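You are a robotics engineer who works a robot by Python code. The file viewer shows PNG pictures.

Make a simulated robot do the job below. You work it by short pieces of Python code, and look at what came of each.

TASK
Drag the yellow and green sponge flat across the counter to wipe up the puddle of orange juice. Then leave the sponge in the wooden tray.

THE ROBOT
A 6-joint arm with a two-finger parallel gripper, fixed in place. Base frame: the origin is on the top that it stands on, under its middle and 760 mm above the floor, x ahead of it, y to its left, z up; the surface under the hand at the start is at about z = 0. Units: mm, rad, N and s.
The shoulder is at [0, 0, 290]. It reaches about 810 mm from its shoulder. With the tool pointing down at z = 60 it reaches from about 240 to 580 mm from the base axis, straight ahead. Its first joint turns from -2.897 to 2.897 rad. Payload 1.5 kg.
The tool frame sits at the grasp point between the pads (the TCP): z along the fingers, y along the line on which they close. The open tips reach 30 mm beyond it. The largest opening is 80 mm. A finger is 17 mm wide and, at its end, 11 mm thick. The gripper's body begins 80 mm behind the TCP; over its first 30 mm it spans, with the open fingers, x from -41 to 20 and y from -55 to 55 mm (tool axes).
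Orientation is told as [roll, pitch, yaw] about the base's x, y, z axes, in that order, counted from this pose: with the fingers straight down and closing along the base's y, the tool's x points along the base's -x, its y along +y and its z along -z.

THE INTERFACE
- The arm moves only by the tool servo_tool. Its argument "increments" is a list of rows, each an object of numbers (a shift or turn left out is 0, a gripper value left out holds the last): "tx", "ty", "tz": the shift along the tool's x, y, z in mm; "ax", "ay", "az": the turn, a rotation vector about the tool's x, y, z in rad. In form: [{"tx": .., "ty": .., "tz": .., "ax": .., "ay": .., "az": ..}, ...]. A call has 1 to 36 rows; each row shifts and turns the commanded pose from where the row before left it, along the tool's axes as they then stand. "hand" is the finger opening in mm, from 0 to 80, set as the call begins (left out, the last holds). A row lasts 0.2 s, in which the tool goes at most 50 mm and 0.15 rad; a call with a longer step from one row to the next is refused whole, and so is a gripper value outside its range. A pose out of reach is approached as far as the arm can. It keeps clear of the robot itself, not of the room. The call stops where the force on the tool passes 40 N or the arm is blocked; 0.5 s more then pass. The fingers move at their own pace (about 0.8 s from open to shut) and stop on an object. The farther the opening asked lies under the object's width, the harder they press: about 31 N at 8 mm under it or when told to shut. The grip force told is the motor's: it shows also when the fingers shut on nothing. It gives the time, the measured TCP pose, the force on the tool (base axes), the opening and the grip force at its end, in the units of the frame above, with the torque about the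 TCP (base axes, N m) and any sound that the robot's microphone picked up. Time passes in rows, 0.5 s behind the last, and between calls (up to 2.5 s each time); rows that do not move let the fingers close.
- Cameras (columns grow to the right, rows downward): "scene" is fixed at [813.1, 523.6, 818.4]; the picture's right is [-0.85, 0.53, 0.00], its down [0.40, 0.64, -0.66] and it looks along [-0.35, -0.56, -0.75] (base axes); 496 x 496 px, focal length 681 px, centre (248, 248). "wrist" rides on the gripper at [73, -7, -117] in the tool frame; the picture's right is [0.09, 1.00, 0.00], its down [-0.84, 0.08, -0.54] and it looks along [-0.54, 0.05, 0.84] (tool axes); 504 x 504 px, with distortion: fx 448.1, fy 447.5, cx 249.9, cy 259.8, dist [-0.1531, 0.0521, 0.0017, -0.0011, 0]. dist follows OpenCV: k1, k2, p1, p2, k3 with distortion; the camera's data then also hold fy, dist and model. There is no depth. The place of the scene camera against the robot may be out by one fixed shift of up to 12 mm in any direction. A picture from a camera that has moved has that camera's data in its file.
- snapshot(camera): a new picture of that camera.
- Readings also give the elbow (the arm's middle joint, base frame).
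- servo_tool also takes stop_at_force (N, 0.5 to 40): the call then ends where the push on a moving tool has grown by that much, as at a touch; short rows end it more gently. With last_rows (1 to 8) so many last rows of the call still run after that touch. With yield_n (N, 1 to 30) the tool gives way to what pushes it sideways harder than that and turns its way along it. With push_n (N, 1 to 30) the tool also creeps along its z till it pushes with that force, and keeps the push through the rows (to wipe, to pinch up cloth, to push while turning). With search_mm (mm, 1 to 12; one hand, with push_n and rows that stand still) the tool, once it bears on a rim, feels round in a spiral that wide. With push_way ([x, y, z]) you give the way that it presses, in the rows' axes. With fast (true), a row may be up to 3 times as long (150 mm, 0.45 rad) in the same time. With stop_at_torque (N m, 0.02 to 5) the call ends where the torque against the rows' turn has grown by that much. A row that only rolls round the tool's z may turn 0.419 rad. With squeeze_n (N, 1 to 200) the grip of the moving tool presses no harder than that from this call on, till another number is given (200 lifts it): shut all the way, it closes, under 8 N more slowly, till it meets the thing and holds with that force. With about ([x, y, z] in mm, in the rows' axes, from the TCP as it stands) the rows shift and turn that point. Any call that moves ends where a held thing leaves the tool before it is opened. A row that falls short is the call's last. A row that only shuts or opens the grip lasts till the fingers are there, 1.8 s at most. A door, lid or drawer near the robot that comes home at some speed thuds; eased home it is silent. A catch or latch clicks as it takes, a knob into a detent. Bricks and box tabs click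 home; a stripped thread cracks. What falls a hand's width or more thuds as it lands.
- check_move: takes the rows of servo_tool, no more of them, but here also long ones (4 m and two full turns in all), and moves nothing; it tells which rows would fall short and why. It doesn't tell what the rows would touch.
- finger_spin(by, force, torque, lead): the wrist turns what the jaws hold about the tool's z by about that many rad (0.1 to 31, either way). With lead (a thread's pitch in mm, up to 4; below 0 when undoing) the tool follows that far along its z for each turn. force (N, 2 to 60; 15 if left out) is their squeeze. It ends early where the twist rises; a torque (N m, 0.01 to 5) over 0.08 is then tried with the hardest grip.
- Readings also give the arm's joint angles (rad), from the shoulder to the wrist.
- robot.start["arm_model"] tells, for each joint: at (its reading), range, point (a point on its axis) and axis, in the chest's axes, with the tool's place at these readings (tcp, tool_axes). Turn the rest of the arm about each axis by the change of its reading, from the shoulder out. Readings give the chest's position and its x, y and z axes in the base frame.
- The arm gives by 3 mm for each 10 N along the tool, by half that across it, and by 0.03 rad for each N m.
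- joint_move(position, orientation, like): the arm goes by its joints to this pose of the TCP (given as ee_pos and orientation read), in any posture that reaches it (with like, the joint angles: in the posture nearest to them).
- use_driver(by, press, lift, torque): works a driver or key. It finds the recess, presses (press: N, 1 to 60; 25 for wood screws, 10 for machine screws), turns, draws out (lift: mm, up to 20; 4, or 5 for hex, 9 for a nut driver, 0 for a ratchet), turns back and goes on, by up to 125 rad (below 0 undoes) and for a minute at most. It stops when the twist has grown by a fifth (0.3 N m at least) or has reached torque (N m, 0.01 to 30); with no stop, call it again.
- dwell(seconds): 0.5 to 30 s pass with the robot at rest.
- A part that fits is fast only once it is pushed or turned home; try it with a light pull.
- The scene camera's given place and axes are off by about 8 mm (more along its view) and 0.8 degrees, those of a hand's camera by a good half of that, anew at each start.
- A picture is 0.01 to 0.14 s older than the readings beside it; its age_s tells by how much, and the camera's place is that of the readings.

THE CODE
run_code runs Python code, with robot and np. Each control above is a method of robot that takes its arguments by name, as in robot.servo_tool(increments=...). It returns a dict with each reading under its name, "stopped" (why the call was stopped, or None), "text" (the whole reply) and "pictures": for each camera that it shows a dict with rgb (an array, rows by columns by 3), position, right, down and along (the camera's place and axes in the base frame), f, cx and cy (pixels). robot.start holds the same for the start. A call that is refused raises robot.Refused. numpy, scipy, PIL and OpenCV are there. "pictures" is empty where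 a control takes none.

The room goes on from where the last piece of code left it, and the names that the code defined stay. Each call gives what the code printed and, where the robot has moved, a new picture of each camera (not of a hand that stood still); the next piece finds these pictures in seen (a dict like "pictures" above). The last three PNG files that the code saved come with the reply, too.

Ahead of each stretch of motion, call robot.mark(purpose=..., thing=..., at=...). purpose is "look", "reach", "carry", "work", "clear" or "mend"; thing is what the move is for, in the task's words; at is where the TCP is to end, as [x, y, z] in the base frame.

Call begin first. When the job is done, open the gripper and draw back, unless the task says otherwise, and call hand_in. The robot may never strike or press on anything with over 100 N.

Request:
begin()

```text
The code runs in /workdir/runs/start0.
time: 0.0
ee_pos: [306.6, 135.9, 261.4]
orientation: [-0.001, 0.002, 0.0]
wrist_force: [0.1, 0.1, 0.5]
moment: [-0.03, -0.01, 0.03]
width: 80.0
grip_force: 0.0
joint angles: [-0.419, 0.138, 0.0, 1.888, -0.368, 1.316, 0.049]
elbow: [64.2, 28.6, 583.2]
chest position: [-0.3, 0.8, 290.1]
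chest axes: [[1.0, 0.0, 0.0], [0.0, 1.0, 0.0], [0.0, 0.0, 1.0]]
at 0 s; pictures: scene, wrist
```

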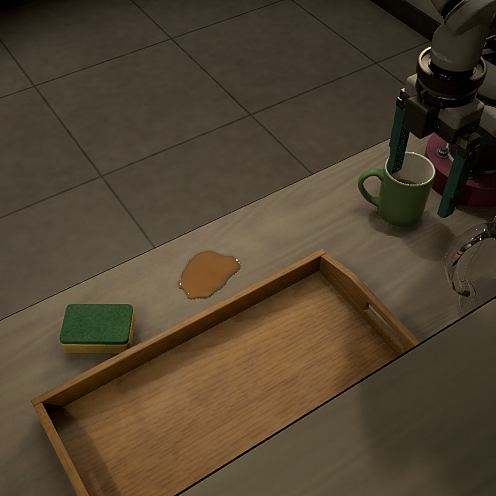

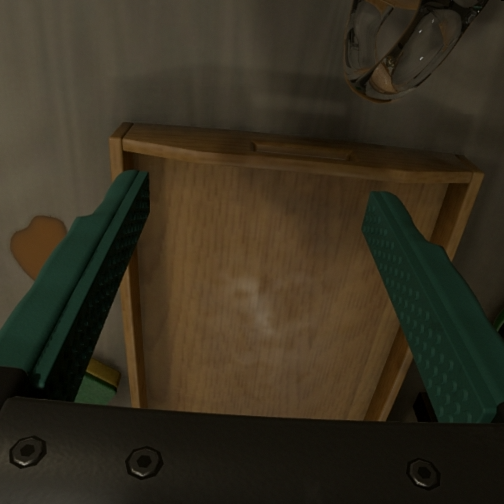

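```python
from PIL import Image
import cv2
S=robot.start
print({k:v for k,v in S.items() if k not in('pictures',)})
for c,p in S['pictures'].items():
    print(c,{k:v for k,v in p.items() if k!='rgb'})
    im=np.clip((p['rgb']/255.)**0.7*255,0,255).astype(np.uint8)
    Image.fromarray(im).resize((1488,1488),Image.LANCZOS).save(c+'_big.png')
```

```text
{'stopped': None, 'text': 'time: 0.0\nee_pos: [306.6, 135.9, 261.4]\norientation: [-0.001, 0.002, 0.0]\nwrist_force: [0.1, 0.1, 0.5]\nmoment: [-0.03, -0.01, 0.03]\nwidth: 80.0\ngrip_force: 0.0\njoint angles: [-0.419, 0.138, 0.0, 1.888, -0.368, 1.316, 0.049]\nelbow: [64.2, 28.6, 583.2]\nchest position: [-0.3, 0.8, 290.1]\nchest axes: [[1.0, 0.0, 0.0], [0.0, 1.0, 0.0], [0.0, 0.0, 1.0]]', 'time': 0.0, 'ee_pos': [306.6, 135.9, 261.4], 'orientation': [-0.001, 0.002, 0.0], 'wrist_force': [0.1, 0.1, 0.5], 'moment': [-0.03, -0.01, 0.03], 'width': 80.0, 'grip_force': 0.0, 'joint angles': [-0.419, 0.138, 0.0, 1.888, -0.368, 1.316, 0.049], 'elbow': [64.2, 28.6, 583.2], 'chest position': [-0.3, 0.8, 290.1], 'chest axes': [[1.0, 0.0, 0.0], [0.0, 1.0, 0.0], [0.0, 0.0, 1.0]], 'arm_model': {'at': [-0.41818, 0.13771, 0.0, 1.88914, -0.36792, 1.31545, 0.04835], 'range': [[-2.86234, 2.86234], [-1.46608, 2.05949], [0.0, 0.0], [0.03491, 2.56563], [-2.86234, 2.86234], [-2.86234, 2.86234], [-3.00197, 3.00197]], 'point': [[0.0, 0.0, -100.0], [0.0, 0.0, 0.0], [11.3, 5.0, 89.2], [64.8, 28.8, 293.1], [150.4, 66.8, 280.5], [306.6, 136.2, 196.7], [306.5, 136.3, 126.7]], 'axis': [[0.0, 0.0, -1.0], [-0.4061, 0.9138, 0.0], [0.0, 0.0, 0.0], [-0.4061, 0.9138, 0.0], [0.8204, 0.3646, -0.4405], [-0.0431, 0.865, -0.4999], [-0.0012, 0.0002, -1.0]], 'slides': [False, False, False, False, False, False, False], 'tcp': [306.3, 136.3, -28.3], 'tool_axes': [[-1.0, -0.0007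, 0.0012], [-0.0007, 1.0, 0.0002], [-0.0012, 0.0002, -1.0]]}}
scene {'position': array([813.1, 523.6, 818.4]), 'right': array([-0.8451,  0.5346,  0.    ]), 'down': array([ 0.403 ,  0.6372, -0.6569]), 'along': array([-0.3511, -0.5552, -0.754 ]), 'f': 681.4, 'cx': 248.0, 'cy': 248.0, 'age_s': 0.045}
wrist {'position': array([234.7, 129.4, 379.3]), 'right': array([-9.370e-02,  9.956e-01,  6.000e-04]), 'down': array([0.8373, 0.0785, 0.541 ]), 'along': array([ 0.5387,  0.0512, -0.841 ]), 'f': 448.1, 'cx': 249.9, 'cy': 259.8, 'fy': 447.5, 'dist': array([-0.1531,  0.0521,  0.0017, -0.0011,  0.    ]), 'model': 'radial', 'age_s': 0.021}
at 0 s; pictures: scene_big.png, wrist_big.png
```

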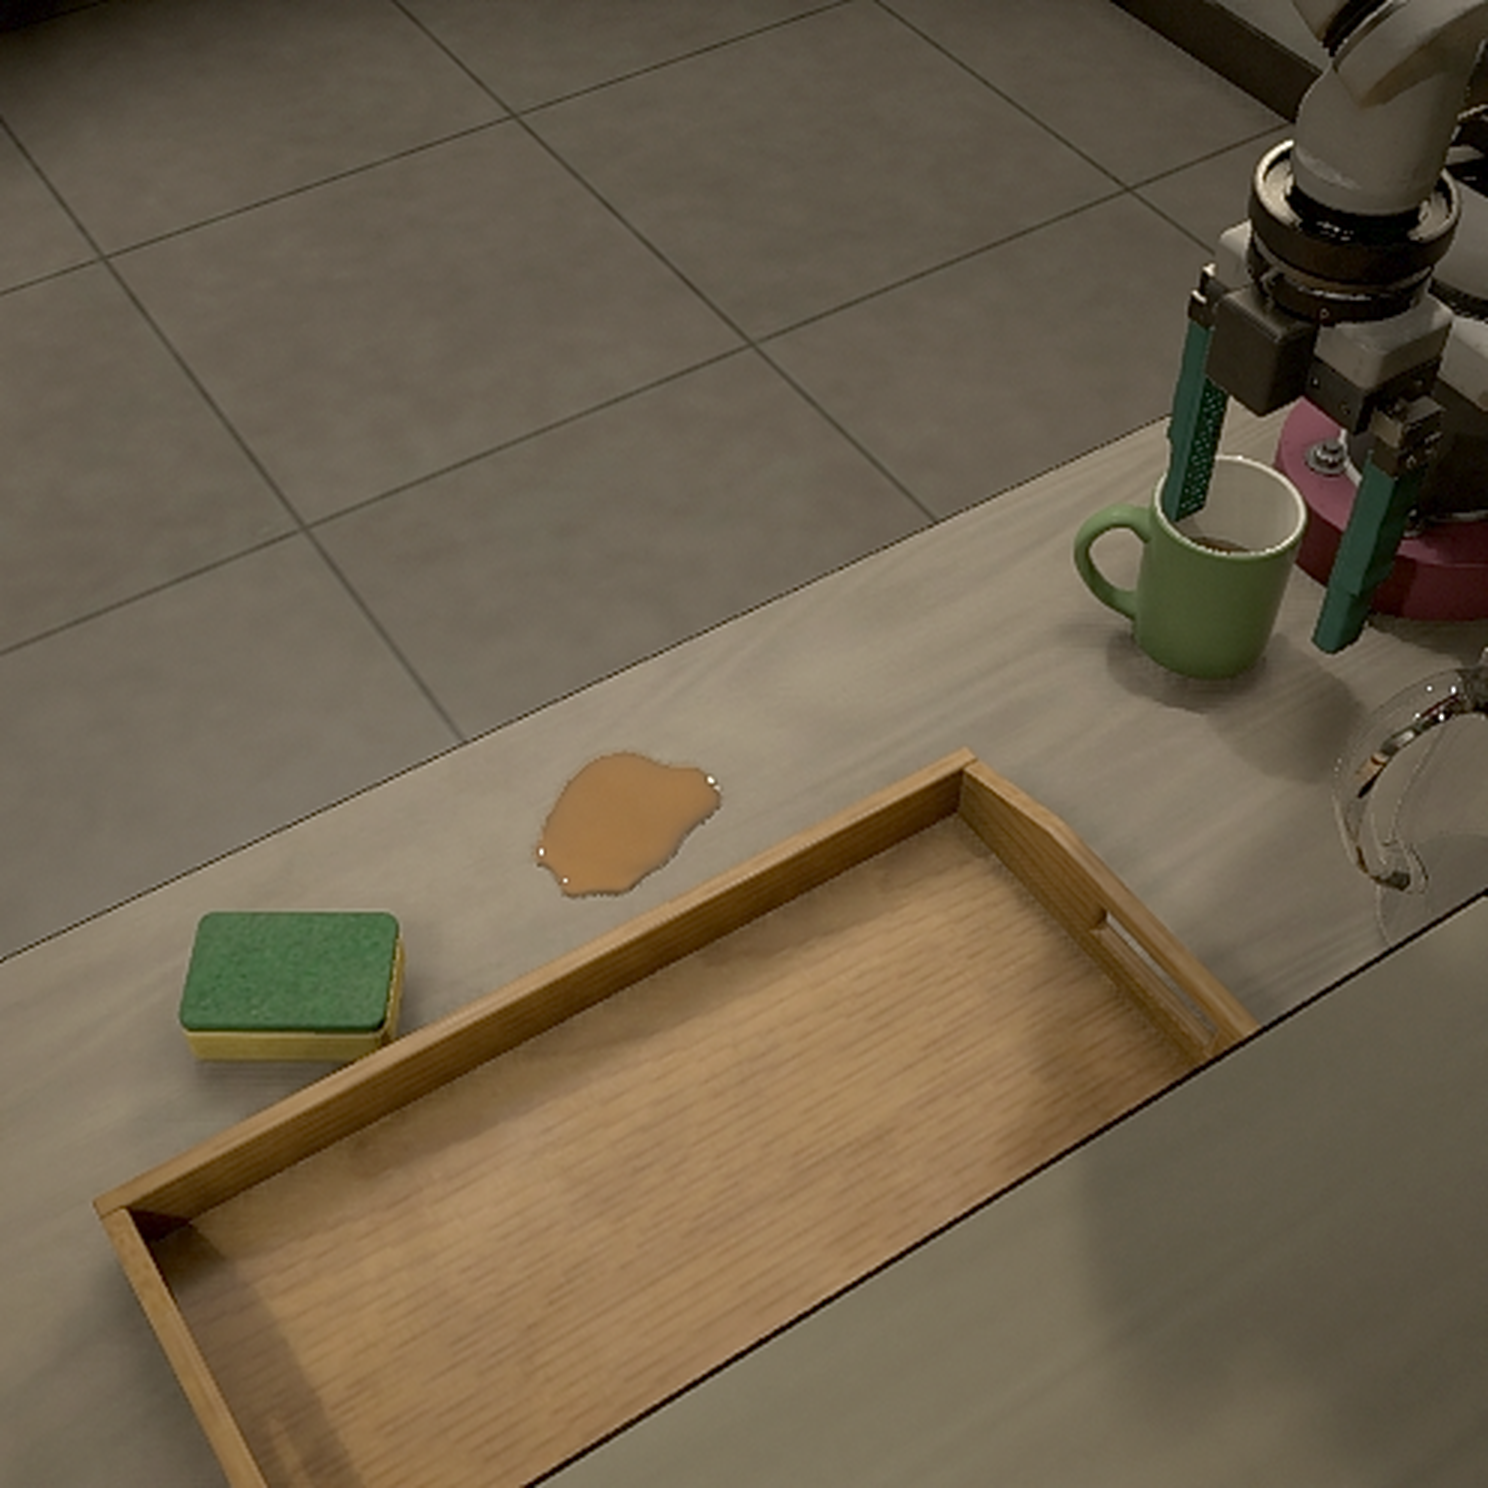

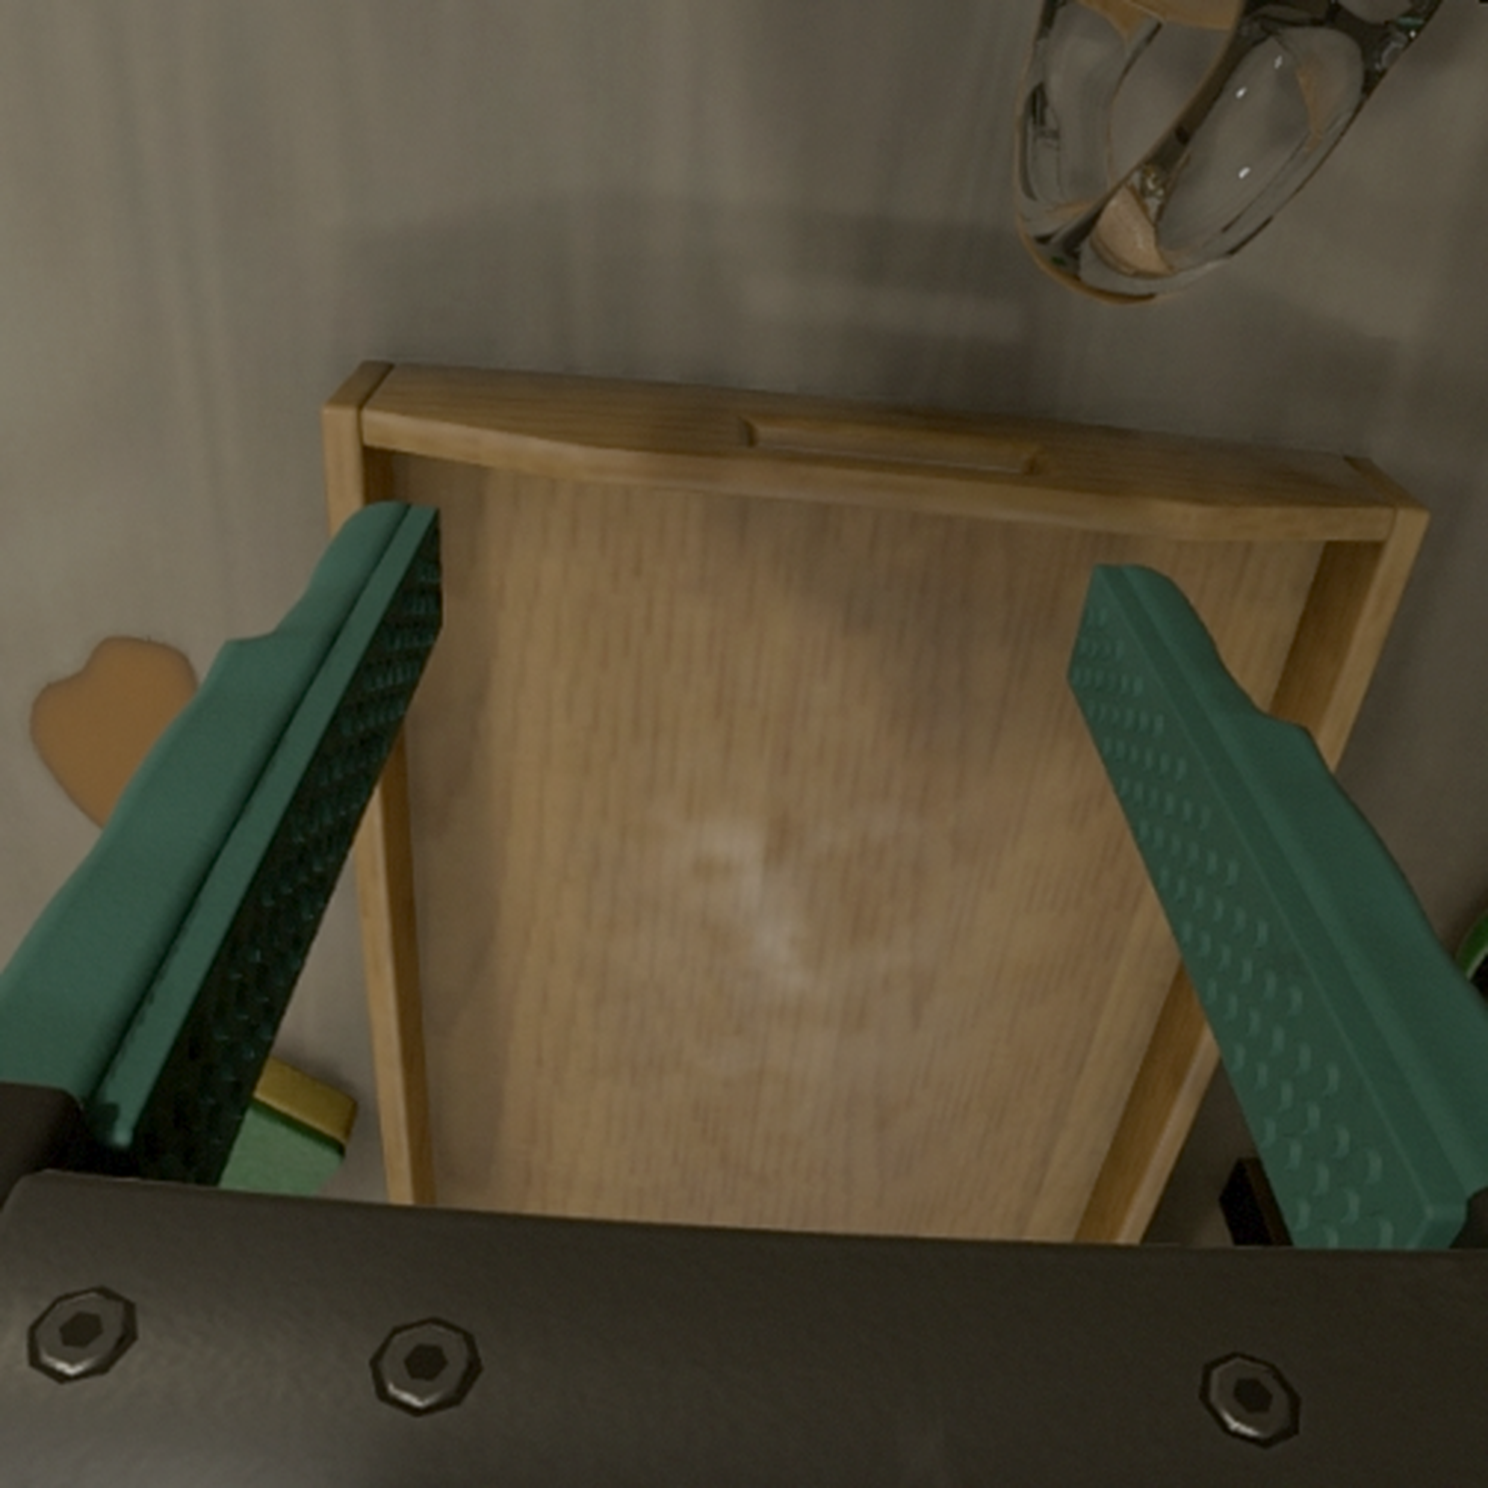

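```python
def ray(p,u,v):
    if 'dist' in p and p.get('dist') is not None:
        K=np.array([[p['f'],0,p['cx']],[0,p['fy'],p['cy']],[0,0,1]])
        x,y=cv2.undistortPointsIter(np.array([[[u,v]]],float),K,np.array(p['dist'],float),None,None,(3,50,1e-9))[0,0]
    else:
        x,y=(u-p['cx'])/p['f'],(v-p['cy'])/p['f']
    d=p['along']+x*p['right']+y*p['down']
    return np.array(p['position'],float),d/np.linalg.norm(d)
def onz(p,u,v,z=0):
    o,d=ray(p,u,v); return o+d*(z-o[2])/d[2]
def proj(p,P):
    q=np.array(P,float)-p['position']; c=np.array([q@p['right'],q@p['down'],q@p['along']])
    if 'dist' in p and p.get('dist') is not None:
        K=np.array([[p['f'],0,p['cx']],[0,p['fy'],p['cy']],[0,0,1]])
        return cv2.projectPoints(c[None],np.zeros(3),np.zeros(3),K,np.array(p['dist'],float))[0][0,0]
    return np.array([p['cx']+p['f']*c[0]/c[2],p['cy']+p['f']*c[1]/c[2]])
def tri(rs):
    A=np.zeros((3,3));b=np.zeros(3)
    for o,d in rs:
        M=np.eye(3)-np.outer(d,d);A+=M;b+=M@o
    P=np.linalg.solve(A,b)
    return P.round(1),[round(float(np.linalg.norm(np.cross(P-o,d))),1) for o,d in rs]
np.set_printoptions(precision=2,suppress=True)
sc=S['pictures']['scene'];w0=S['pictures']['wrist']
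ks=496/1488;kw=504/1488
def rs_(u,v):return ray(sc,u*ks,v*ks)
def rw_(u,v):return ray(w0,u*kw,v*kw)
print('tray corner top',tri([rs_(965,747),rw_(324,407)]))
print('tray inner corner top',tri([rs_(962,768),rw_(362,443)]))
print('puddle tip',onz(sc,716*ks,786*ks),onz(w0,140*kw,638*kw))
print('sponge corner top',tri([rs_(385,1027),rw_(345,1155)]))
for z in (25,30,35):
  print(z,[onz(sc,u*ks,v*ks,z) for u,v in[(203,912),(400,912),(387,1029),(178,1024)]])
print('bottom',[onz(sc,u*ks,v*ks,0) for u,v in[(192,1060),(355,1061)]])
pud=[(625,753),(660,765),(700,768),(720,795),(690,835),(660,868),(625,892),(570,895),(538,858),(548,820),(580,770)]
print('puddle',np.array([onz(sc,u*ks,v*ks) for u,v in pud]))
print('puddle w',np.array([onz(w0,u*kw,v*kw) for u,v in [(110,638),(170,645),(198,685),(85,670),(32,715),(55,775),(100,828)]]))
print('edge',np.array([onz(sc,u*ks,v*ks) for u,v in [(0,962),(465,742),(1170,415)]]))
for z in (35,45):
  print('tray',z,np.array([onz(sc,u*ks,v*ks,z) for u,v in [(965,747),(95,1203),(232,1488)]]))
  print('trayw',z,np.array([onz(w0,u*kw,v*kw,z) for u,v in [(324,407),(388,1200),(1430,512),(1140,1240)]]))
print('trayw bottom',onz(w0,362*kw,361*kw),onz(w0,1368*kw,458*kw))
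print('mug',onz(sc,1200*ks,640*ks))
print('tips',proj(sc,[306.6,135.9+45,231.4])*3,proj(sc,[306.6,135.9-45,231.4])*3)
print('tips w',proj(w0,[306.6-8.5,135.9+40,231.4])/kw,proj(w0,[306.6-8.5,135.9-40,231.4])/kw)
for z in (300,400,500): print('overhang',z,onz(sc,525*ks,1488*ks,z),onz(sc,1488*ks,890*ks,z))
```

```text
tray corner top (array([354.4,  20. ,  36.7]), [9.4, 9.4])
tray inner corner top (array([363.9,  30.3,  36.9]), [9.3, 9.3])
puddle tip [459.89 -62.27  -0.  ] [445.35 -48.8    0.  ]
sponge corner top (array([673.6,   1.9,  20.3]), [6.8, 6.8])
25 [array([ 720.48, -109.08,   25.  ]), array([640.51, -58.49,  25.  ]), array([674.87,  -1.58,  25.  ]), array([754.9 , -55.43,  25.  ])]
30 [array([ 721.06, -105.1 ,   30.  ]), array([641.6 , -54.83,  30.  ]), array([675.74,   1.73,  30.  ]), array([755.27, -51.78,  30.  ])]
35 [array([ 721.65, -101.11,   35.  ]), array([642.68, -51.16,  35.  ]), array([676.61,   5.04,  35.  ]), array([755.64, -48.13,  35.  ])]
bottom [array([755.13, -51.36,   0.  ]), array([690.91, -10.09,   0.  ])]
puddle [[ 488.58 -107.33    0.  ]
 [ 477.2   -90.27    0.  ]
 [ 460.5   -77.24    0.  ]
 [ 461.34  -55.98    0.  ]
 [ 488.31  -41.64    0.  ]
 [ 512.14  -31.57    0.  ]
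 [ 534.64  -27.94    0.  ]
 [ 558.77  -40.99    0.  ]
 [ 561.09  -70.08    0.  ]
 [ 544.91  -89.1     0.  ]
 [ 514.48 -109.76    0.  ]]
puddle w [[446.16 -59.27   0.  ]
 [447.17 -38.76   0.  ]
 [461.76 -30.95   0.  ]
 [459.17 -70.11   0.  ]
 [478.81 -92.71   0.  ]
 [503.4  -88.92   0.  ]
 [525.35 -75.95   0.  ]]
edge [[ 812.56 -153.54    0.  ]
 [ 556.56 -159.48   -0.  ]
 [  65.65 -166.12    0.  ]]
tray 35 [[354.58   8.43  35.  ]
 [819.79  17.97  35.  ]
 [818.81 162.95  35.  ]]
trayw 35 [[350.6   28.68  35.  ]
 [675.96  29.05  35.  ]
 [349.42 340.54  35.  ]
 [674.58 340.74  35.  ]]
tray 45 [[360.44  15.01  45.  ]
 [819.7   24.43  45.  ]
 [818.74 167.55  45.  ]]
trayw 45 [[347.23  31.61  45.  ]
 [663.14  31.97  45.  ]
 [346.09 334.41  45.  ]
 [661.8  334.6   45.  ]]
trayw bottom [347.61  30.45   0.  ] [346.37 335.35   0.  ]
mug [176.94  -8.35  -0.  ]
tips [1361.36  650.99] [1211.24  520.18]
tips w [1064.26  578.66] [410.3  521.88]
overhang 300 [753.65 324.94 300.  ] [405.39 319.64 300.  ]
overhang 400 [765.12 363.26 400.  ] [484.04 358.98 400.  ]
overhang 500 [776.59 401.59 500.  ] [562.69 398.33 500.  ]
at 0 s; pictures: none, as the robot has not moved
```

```python
from scipy.spatial.transform import Rotation as Rot, Slerp
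from scipy.optimize import least_squares
AM=S['arm_model'];R0=np.diag([-1.,1,-1])
def Rof(o): return Rot.from_euler('xyz',o).as_matrix()@R0
def rpy(R): return Rot.from_matrix(R@R0.T).as_euler('xyz')
def fk(q):
    R=np.eye(3);t=np.zeros(3);pts=[]
    for i in range(7):
        a=np.array(AM['axis'][i]);p=np.array(AM['point'][i])
        pts.append(R@p+t+[0,0,290])
        if np.linalg.norm(a)<.5: continue
        Ri=Rot.from_rotvec(a/np.linalg.norm(a)*(q[i]-AM['at'][i])).as_matrix()
        t=t+R@(p-Ri@p);R=R@Ri
    return R@np.array(AM['tcp'])+t+[0,0,290],R@np.array(AM['tool_axes']).T,pts
idx=[0,1,3,4,5,6]
def ik(P,R,q0):
    def full(x):
        q=np.zeros(7);q[idx]=x;return q
    def f(x):
        p,r,_=fk(full(x));return np.r_[p-P,300*Rot.from_matrix(r@R.T).as_rotvec()]
    rg=np.array(AM['range'])[idx]
    s=least_squares(f,np.clip(np.array(q0)[idx],rg[:,0]+1e-4,rg[:,1]-1e-4),bounds=(rg[:,0],rg[:,1]))
    return full(s.x),np.linalg.norm(s.fun)
def Rg(yaw,tilt,flip=True):
    R=Rot.from_euler('z',yaw,degrees=True).as_matrix()@Rot.from_euler('y',-tilt,degrees=True).as_matrix()@R0
    return R@Rot.from_euler('z',np.pi).as_matrix() if flip else R
def track(P0,Ra,P1,Rb,q,n=20):
    sl=Slerp([0,1],Rot.from_matrix([Ra,Rb]));w=0
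    for s in np.linspace(0,1,n+1)[1:]:
        q,e=ik(np.array(P0)*(1-s)+np.array(P1)*s,sl(s).as_matrix(),q);w=max(w,e)
    return q,e,w
for flip in (False,True):
  for tilt in (32,35,38,41,45):
    R=Rg(-32,tilt,flip); P=np.array([686,-40,18])-R[:,2]*20
    q,e,w=track(S['ee_pos'],Rof(S['orientation']),P,R,AM['at'])
    print(flip,tilt,P,q,round(e,1),round(w,1),np.linalg.norm(fk(q)[2][5]-[0,0,290]).round(1))
im=np.clip((sc['rgb']/255.)**0.6*255,0,255).astype(np.uint8)
Image.fromarray(im[285:385,45:155]).resize((1320,1200),Image.BICUBIC).save('a.png')
Image.fromarray(im[0:240,346:496]).resize((900,1440),Image.BICUBIC).save('b.png')
```

```text
False 32 [677.01 -34.38  34.96] [-0.05  1.48  0.    0.41 -0.68  0.96  0.58] 0.0 0.0 580.2
False 35 [676.27 -33.92  34.38] [-0.06  1.41  0.    0.59 -0.76  0.81  0.75] 0.0 0.0 572.4
False 38 [675.56 -33.47  33.76] [-0.07  1.37  0.    0.71 -0.86  0.71  0.92] 0.0 0.0 565.1
False 41 [674.87 -33.05  33.09] [-0.08  1.35  0.    0.79 -1.    0.65  1.1 ] 0.0 0.0 558.4
False 45 [674.01 -32.51  32.14] [-0.1   1.33  0.    0.88 -1.22  0.59  1.35] 0.0 0.0 550.6
True 32 [677.01 -34.38  34.96] [-0.05  1.48  0.    0.41 -0.68  0.96 -2.56] 0.0 0.0 580.2
True 35 [676.27 -33.92  34.38] [-0.06  1.41  0.    0.59 -0.76  0.81 -2.39] 0.0 0.0 572.3
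True 38 [675.56 -33.47  33.76] [-0.07  1.37  0.    0.71 -0.86  0.71 -2.22] 0.0 0.0 565.0
True 41 [674.87 -33.05  33.09] [-0.08  1.35  0.    0.79 -1.    0.65 -2.04] 0.0 0.0 558.4
True 45 [674.01 -32.51  32.14] [-0.1   1.33  0.    0.88 -1.22  0.59 -1.79] 0.0 0.0 550.5
at 0 s; pictures: a.png, b.png
```

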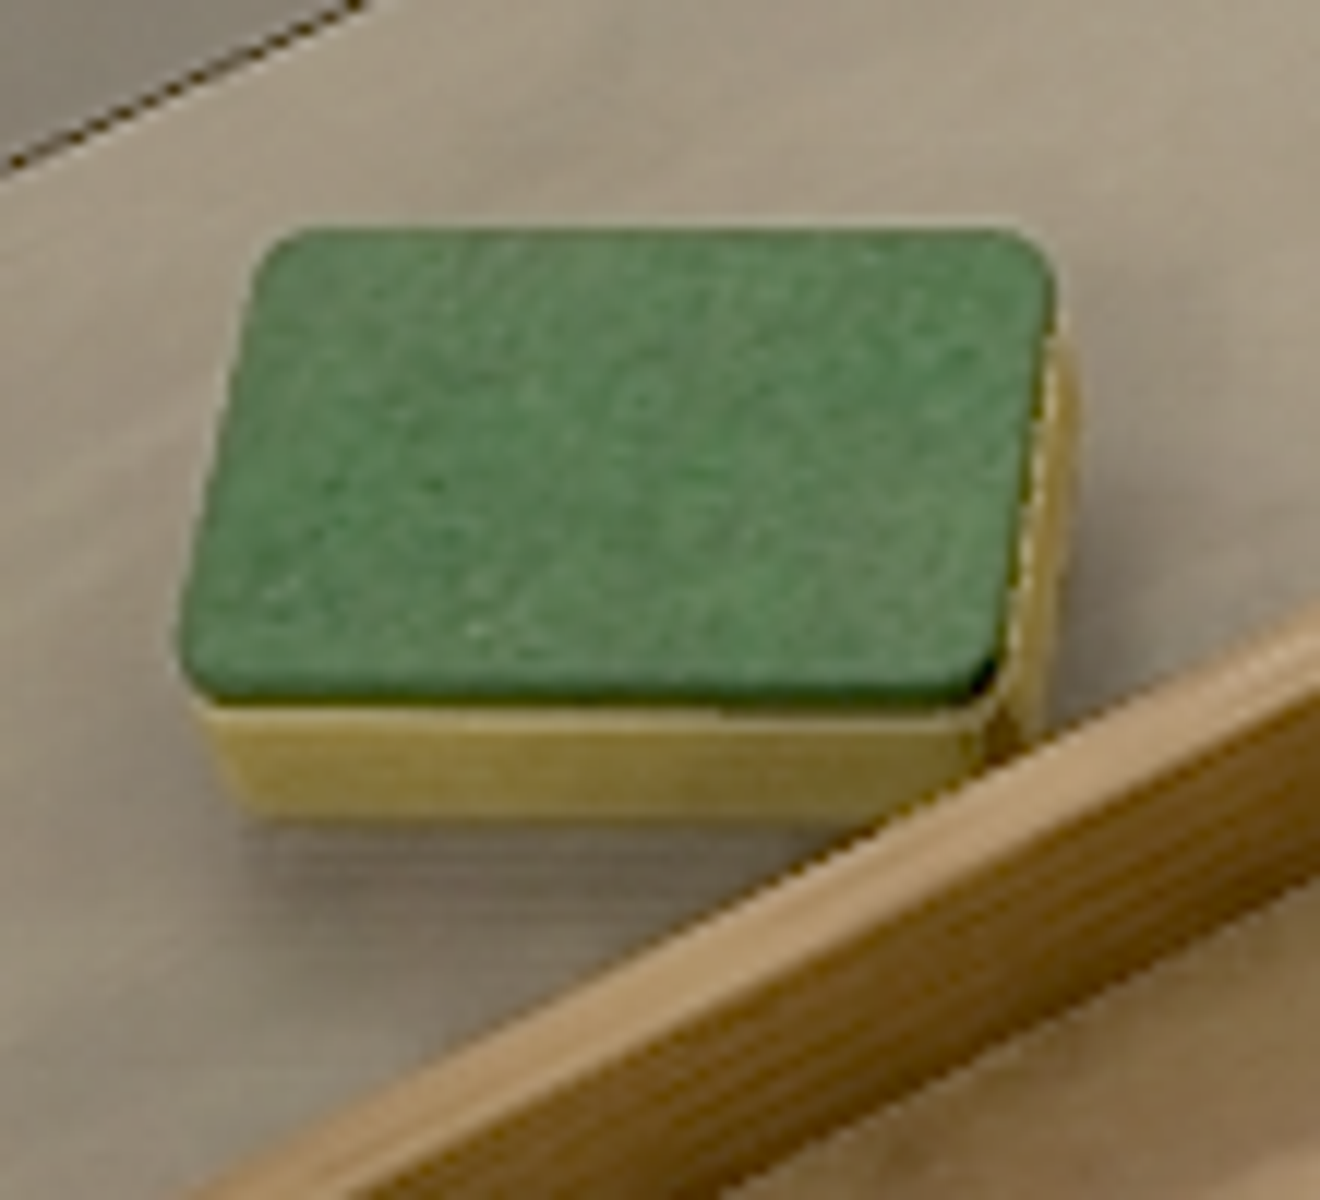

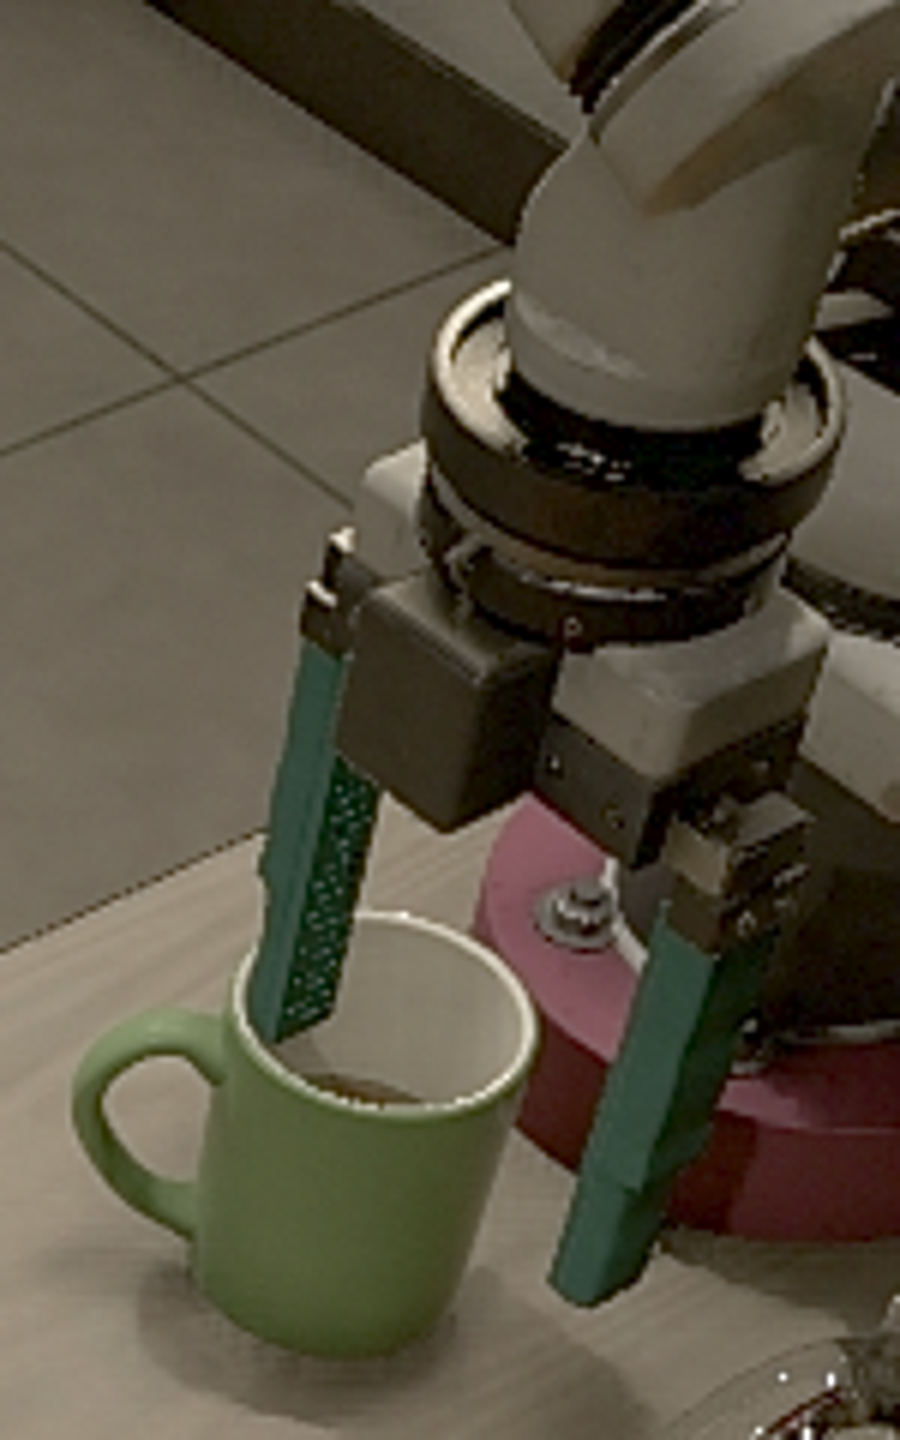

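```python
for tilt in (34,):
  R=Rg(-32,tilt); P=np.array([686,-40,18])-R[:,2]*20
  qg,e,w=track(S['ee_pos'],Rof(S['orientation']),P,R,AM['at'])
  for yaw in (0,-20,-32,-50,-70,-90):
    q=qg;Pp,Rp=P,R;print('yaw',yaw)
    for x in (620,570,520,470,420,380):
        Rn=Rg(yaw,tilt);Pn=np.array([x,-55,18])-Rn[:,2]*20
        q,e,w=track(Pp,Rp,Pn,Rn,q,8);Pp,Rp=Pn,Rn
        print('  ',x,q,round(w,1))
```

```text
yaw 0
   620 [ 0.07  1.05  0.    1.39 -0.25  0.1  -3.  ] 20.4
   570 [ 0.13  0.95  0.    1.63 -1.24 -0.09 -1.97] 19.4
   520 [ 0.14  0.85  0.    1.87 -0.39 -0.22 -2.77] 0.0
   470 [ 0.16  0.78  0.    2.09 -0.2  -0.37 -2.91] 0.0
   420 [ 0.19  0.73  0.    2.28 -0.1  -0.54 -2.95] 0.0
   380 [ 0.22  0.7   0.    2.43 -0.05 -0.67 -2.96] 0.0
yaw -20
   620 [ 0.02  1.08  0.    1.31 -0.87  0.3  -2.16] 0.0
   570 [ 0.02  0.96  0.    1.6  -1.55  0.21 -1.43] 0.0
   520 [ 0.02  0.86  0.    1.85 -2.28  0.26 -0.71] 0.0
   470 [ 0.02  0.78  0.    2.07 -2.66  0.38 -0.38] 0.0
   420 [ 0.03  0.73  0.    2.27 -2.86  0.53 -0.24] 0.4
   380 [-0.    0.69  0.    2.4  -2.86  0.62 -0.24] 10.5
yaw -32
   620 [-0.03  1.12  0.    1.23 -0.98  0.49 -1.95] 0.0
   570 [-0.04  0.98  0.    1.53 -1.34  0.39 -1.51] 0.0
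   520 [-0.04  0.88  0.    1.79 -1.78  0.38 -1.03] 0.0
   470 [-0.05  0.8   0.    2.01 -2.17  0.43 -0.64] 0.0
   420 [-0.06  0.74  0.    2.22 -2.45  0.53 -0.37] 0.0
   380 [-0.07  0.71  0.    2.37 -2.62  0.63 -0.23] 0.0
yaw -50
   620 [-0.09  1.22  0.    0.99 -0.99  0.84 -1.85] 0.0
   570 [-0.1   1.06  0.    1.36 -1.15  0.69 -1.55] 0.0
   520 [-0.12  0.94  0.    1.64 -1.36  0.61 -1.25] 0.0
   470 [-0.13  0.85  0.    1.88 -1.6   0.57 -0.94] 0.0
   420 [-0.15  0.78  0.    2.09 -1.84  0.58 -0.64] 0.0
   380 [-0.17  0.73  0.    2.25 -2.03  0.61 -0.43] 0.0
yaw -70
   620 [-0.13  1.53  0.    0.34 -1.03  1.43 -1.99] 0.0
   570 [-0.14  1.2   0.    1.04 -1.05  1.08 -1.59] 0.0
   520 [-0.15  1.04  0.    1.39 -1.12  0.93 -1.35] 0.0
   470 [-0.17  0.93  0.    1.66 -1.22  0.82 -1.12] 0.0
   420 [-0.19  0.84  0.    1.9  -1.35  0.75 -0.89] 0.0
   380 [-0.22  0.78  0.    2.07 -1.47  0.72 -0.69] 0.0
yaw -90
   620 [-0.13  1.58  0.    0.21 -1.1   1.66 -1.84] 36.8
   570 [-0.14  1.49  0.    0.42 -1.09  1.64 -1.76] 31.9
   520 [-0.16  1.19  0.    1.06 -1.03  1.3  -1.4 ] 0.0
   470 [-0.17  1.04  0.    1.4  -1.04  1.13 -1.19] 0.0
   420 [-0.19  0.93  0.    1.67 -1.08  1.   -1.  ] 0.0
   380 [-0.21  0.86  0.    1.86 -1.13  0.92 -0.85] 0.0
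at 0 s; pictures: none, as the robot has not moved
```

```python
def pose(r): return np.array(r['ee_pos'],float),Rof(r['orientation'])
def rows_from(poses):
    out=[]
    for (Pa,Ra),(Pb,Rb) in zip(poses[:-1],poses[1:]):
        t=Ra.T@(Pb-Pa);a=Rot.from_matrix(Ra.T@Rb).as_rotvec()
        out.append(dict(zip(('tx','ty','tz','ax','ay','az'),map(float,np.r_[t,a]))))
    return out
def ease(n,k=3):
    w=np.minimum(np.minimum(np.arange(1,n+1),np.arange(n,0,-1)),k).astype(float)
    return np.r_[0,np.cumsum(w)/w.sum()]
def line(A,B,n,k=3):
    sl=Slerp([0,1],Rot.from_matrix([A[1],B[1]]))
    return [(A[0]*(1-s)+B[0]*s,sl(min(s,1)).as_matrix()) for s in ease(n,k)]
R=Rg(-32,35);Ppre=np.array([686,-40,18])-R[:,2]*20+[-8,0,85]
ps=line(pose(S),(Ppre,R),22)
rows=rows_from(ps)
print(max(np.linalg.norm([r['ax'],r['ay'],r['az']]) for r in rows))
c=robot.check_move(increments=rows);print(c['text'])
q=AM['at']
for P_,R_ in ps[1:]:
    q,e=ik(P_,R_,q);print(P_,q,round(e,1))
```

```text
0.13045543102120055
every row is in reach
[312.63 133.07 259.03] [-0.41  0.16  0.    1.87 -0.38  1.32  0.  ] 0.0
[324.68 127.41 254.3 ] [-0.4   0.21  0.    1.83 -0.41  1.34 -0.09] 0.0
[342.77 118.92 247.2 ] [-0.38  0.27  0.    1.77 -0.46  1.35 -0.22] 0.0
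[360.85 110.43 240.1 ] [-0.36  0.33  0.    1.71 -0.51  1.37 -0.35] 0.0
[378.93 101.94 233.  ] [-0.35  0.39  0.    1.65 -0.55  1.38 -0.47] 0.0
[397.02  93.44 225.9 ] [-0.34  0.45  0.    1.6  -0.6   1.38 -0.59] 0.0
[415.1   84.95 218.79] [-0.32  0.5   0.    1.55 -0.64  1.38 -0.7 ] 0.0
[433.19  76.46 211.69] [-0.31  0.55  0.    1.49 -0.69  1.37 -0.82] 0.0
[451.27  67.97 204.59] [-0.3   0.6   0.    1.45 -0.73  1.35 -0.93] 0.0
[469.35  59.48 197.49] [-0.29  0.65  0.    1.4  -0.76  1.33 -1.04] 0.0
[487.44  50.99 190.39] [-0.28  0.69  0.    1.36 -0.79  1.3  -1.15] 0.0
[505.52  42.5  183.29] [-0.26  0.74  0.    1.32 -0.82  1.26 -1.25] 0.0
[523.6   34.01 176.19] [-0.25  0.78  0.    1.27 -0.84  1.22 -1.36] 0.0
[541.69  25.52 169.09] [-0.23  0.82  0.    1.23 -0.86  1.18 -1.46] 0.0
[559.77  17.03 161.99] [-0.21  0.86  0.    1.19 -0.87  1.13 -1.57] 0.0
[577.85   8.53 154.89] [-0.19  0.9   0.    1.15 -0.88  1.08 -1.69] 0.0
[595.94   0.04 147.79] [-0.17  0.95  0.    1.1  -0.88  1.02 -1.81] 0.0
[614.02  -8.45 140.69] [-0.14  0.99  0.    1.04 -0.86  0.97 -1.94] 0.0
[632.1  -16.94 133.58] [-0.12  1.05  0.    0.97 -0.84  0.93 -2.09] 0.0
[650.19 -25.43 126.48] [-0.09  1.1   0.    0.88 -0.8   0.89 -2.26] 0.0
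[662.24 -31.09 121.75] [-0.07  1.15  0.    0.81 -0.76  0.87 -2.38] 0.0
[668.27 -33.92 119.38] [-0.06  1.17  0.    0.77 -0.74  0.87 -2.45] 0.0
at 0 s; pictures: scene, wrist
```

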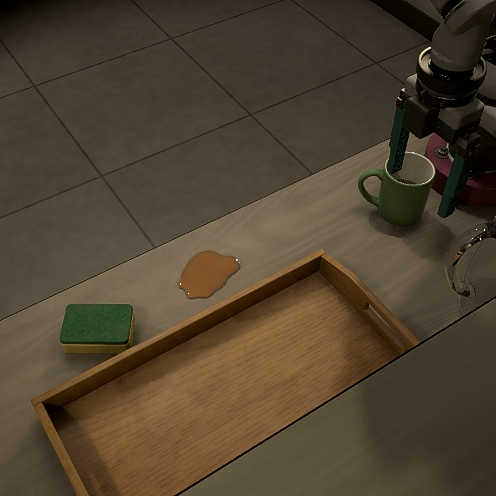

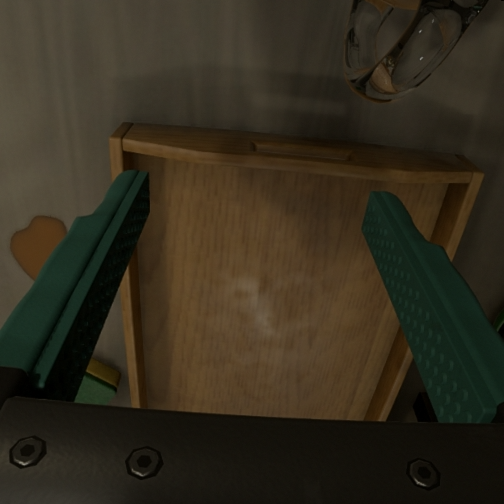

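```python
robot.mark(purpose='reach',thing='yellow and green sponge',at=Ppre.round(1).tolist())
r1=robot.servo_tool(increments=rows,hand=80);print(r1['text'])
def big(p,name,k=3,g=0.7,box=None):
    im=np.clip((p['rgb']/255.)**g*255,0,255).astype(np.uint8)
    if box: im=im[box[1]:box[3],box[0]:box[2]]
    Image.fromarray(im).resize((im.shape[1]*k,im.shape[0]*k),Image.BICUBIC).save(name)
```

```text
time: 4.8
ee_pos: [667.5, -34.2, 120.5]
orientation: [0.003, 0.606, 2.582]
wrist_force: [-0.6, -0.2, -0.8]
moment: [0.01, 0.0, 0.0]
width: 80.0
grip_force: 0.0
joint angles: [-0.063, 1.173, 0.0, 0.768, -0.742, 0.881, -2.452]
elbow: [289.3, 17.1, 377.4]
joints allow a turn about the tool's z of: [5.411, -0.524]
chest position: [-0.3, 0.8, 290.1]
chest axes: [[1.0, 0.0, 0.0], [0.0, 1.0, 0.0], [0.0, 0.0, 1.0]]
at 5 s; pictures: scene, wrist
```

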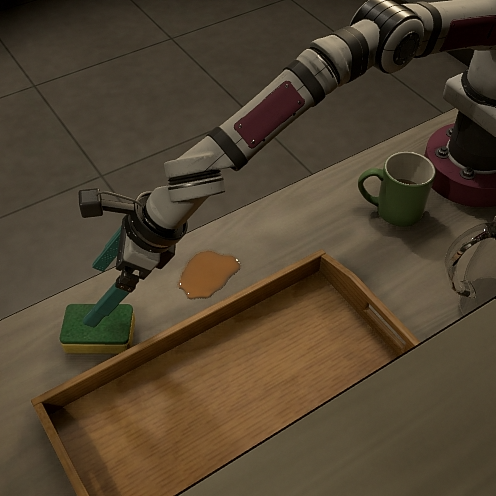

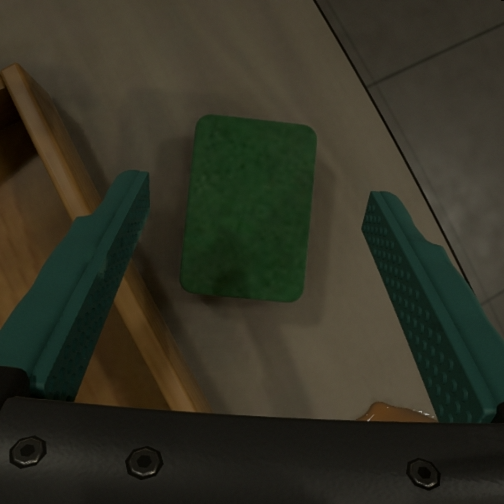

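```python
w1=seen['wrist'];s1=seen['scene']
print({k:v for k,v in w1.items() if k!='rgb'})
big(w1,'a.png',3,0.6)
big(s1,'b.png',10,0.6,(50,220,170,360))
```

```text
{'position': array([666.2, -23.7, 259.2]), 'right': array([-0.47, -0.88,  0.05]), 'down': array([-0.88,  0.47, -0.03]), 'along': array([ 0.  , -0.06, -1.  ]), 'f': 448.1, 'cx': 249.9, 'cy': 259.8, 'fy': 447.5, 'dist': array([-0.15,  0.05,  0.  , -0.  ,  0.  ]), 'model': 'radial', 'age_s': 0.036}
at 5 s; pictures: a.png, b.png
```

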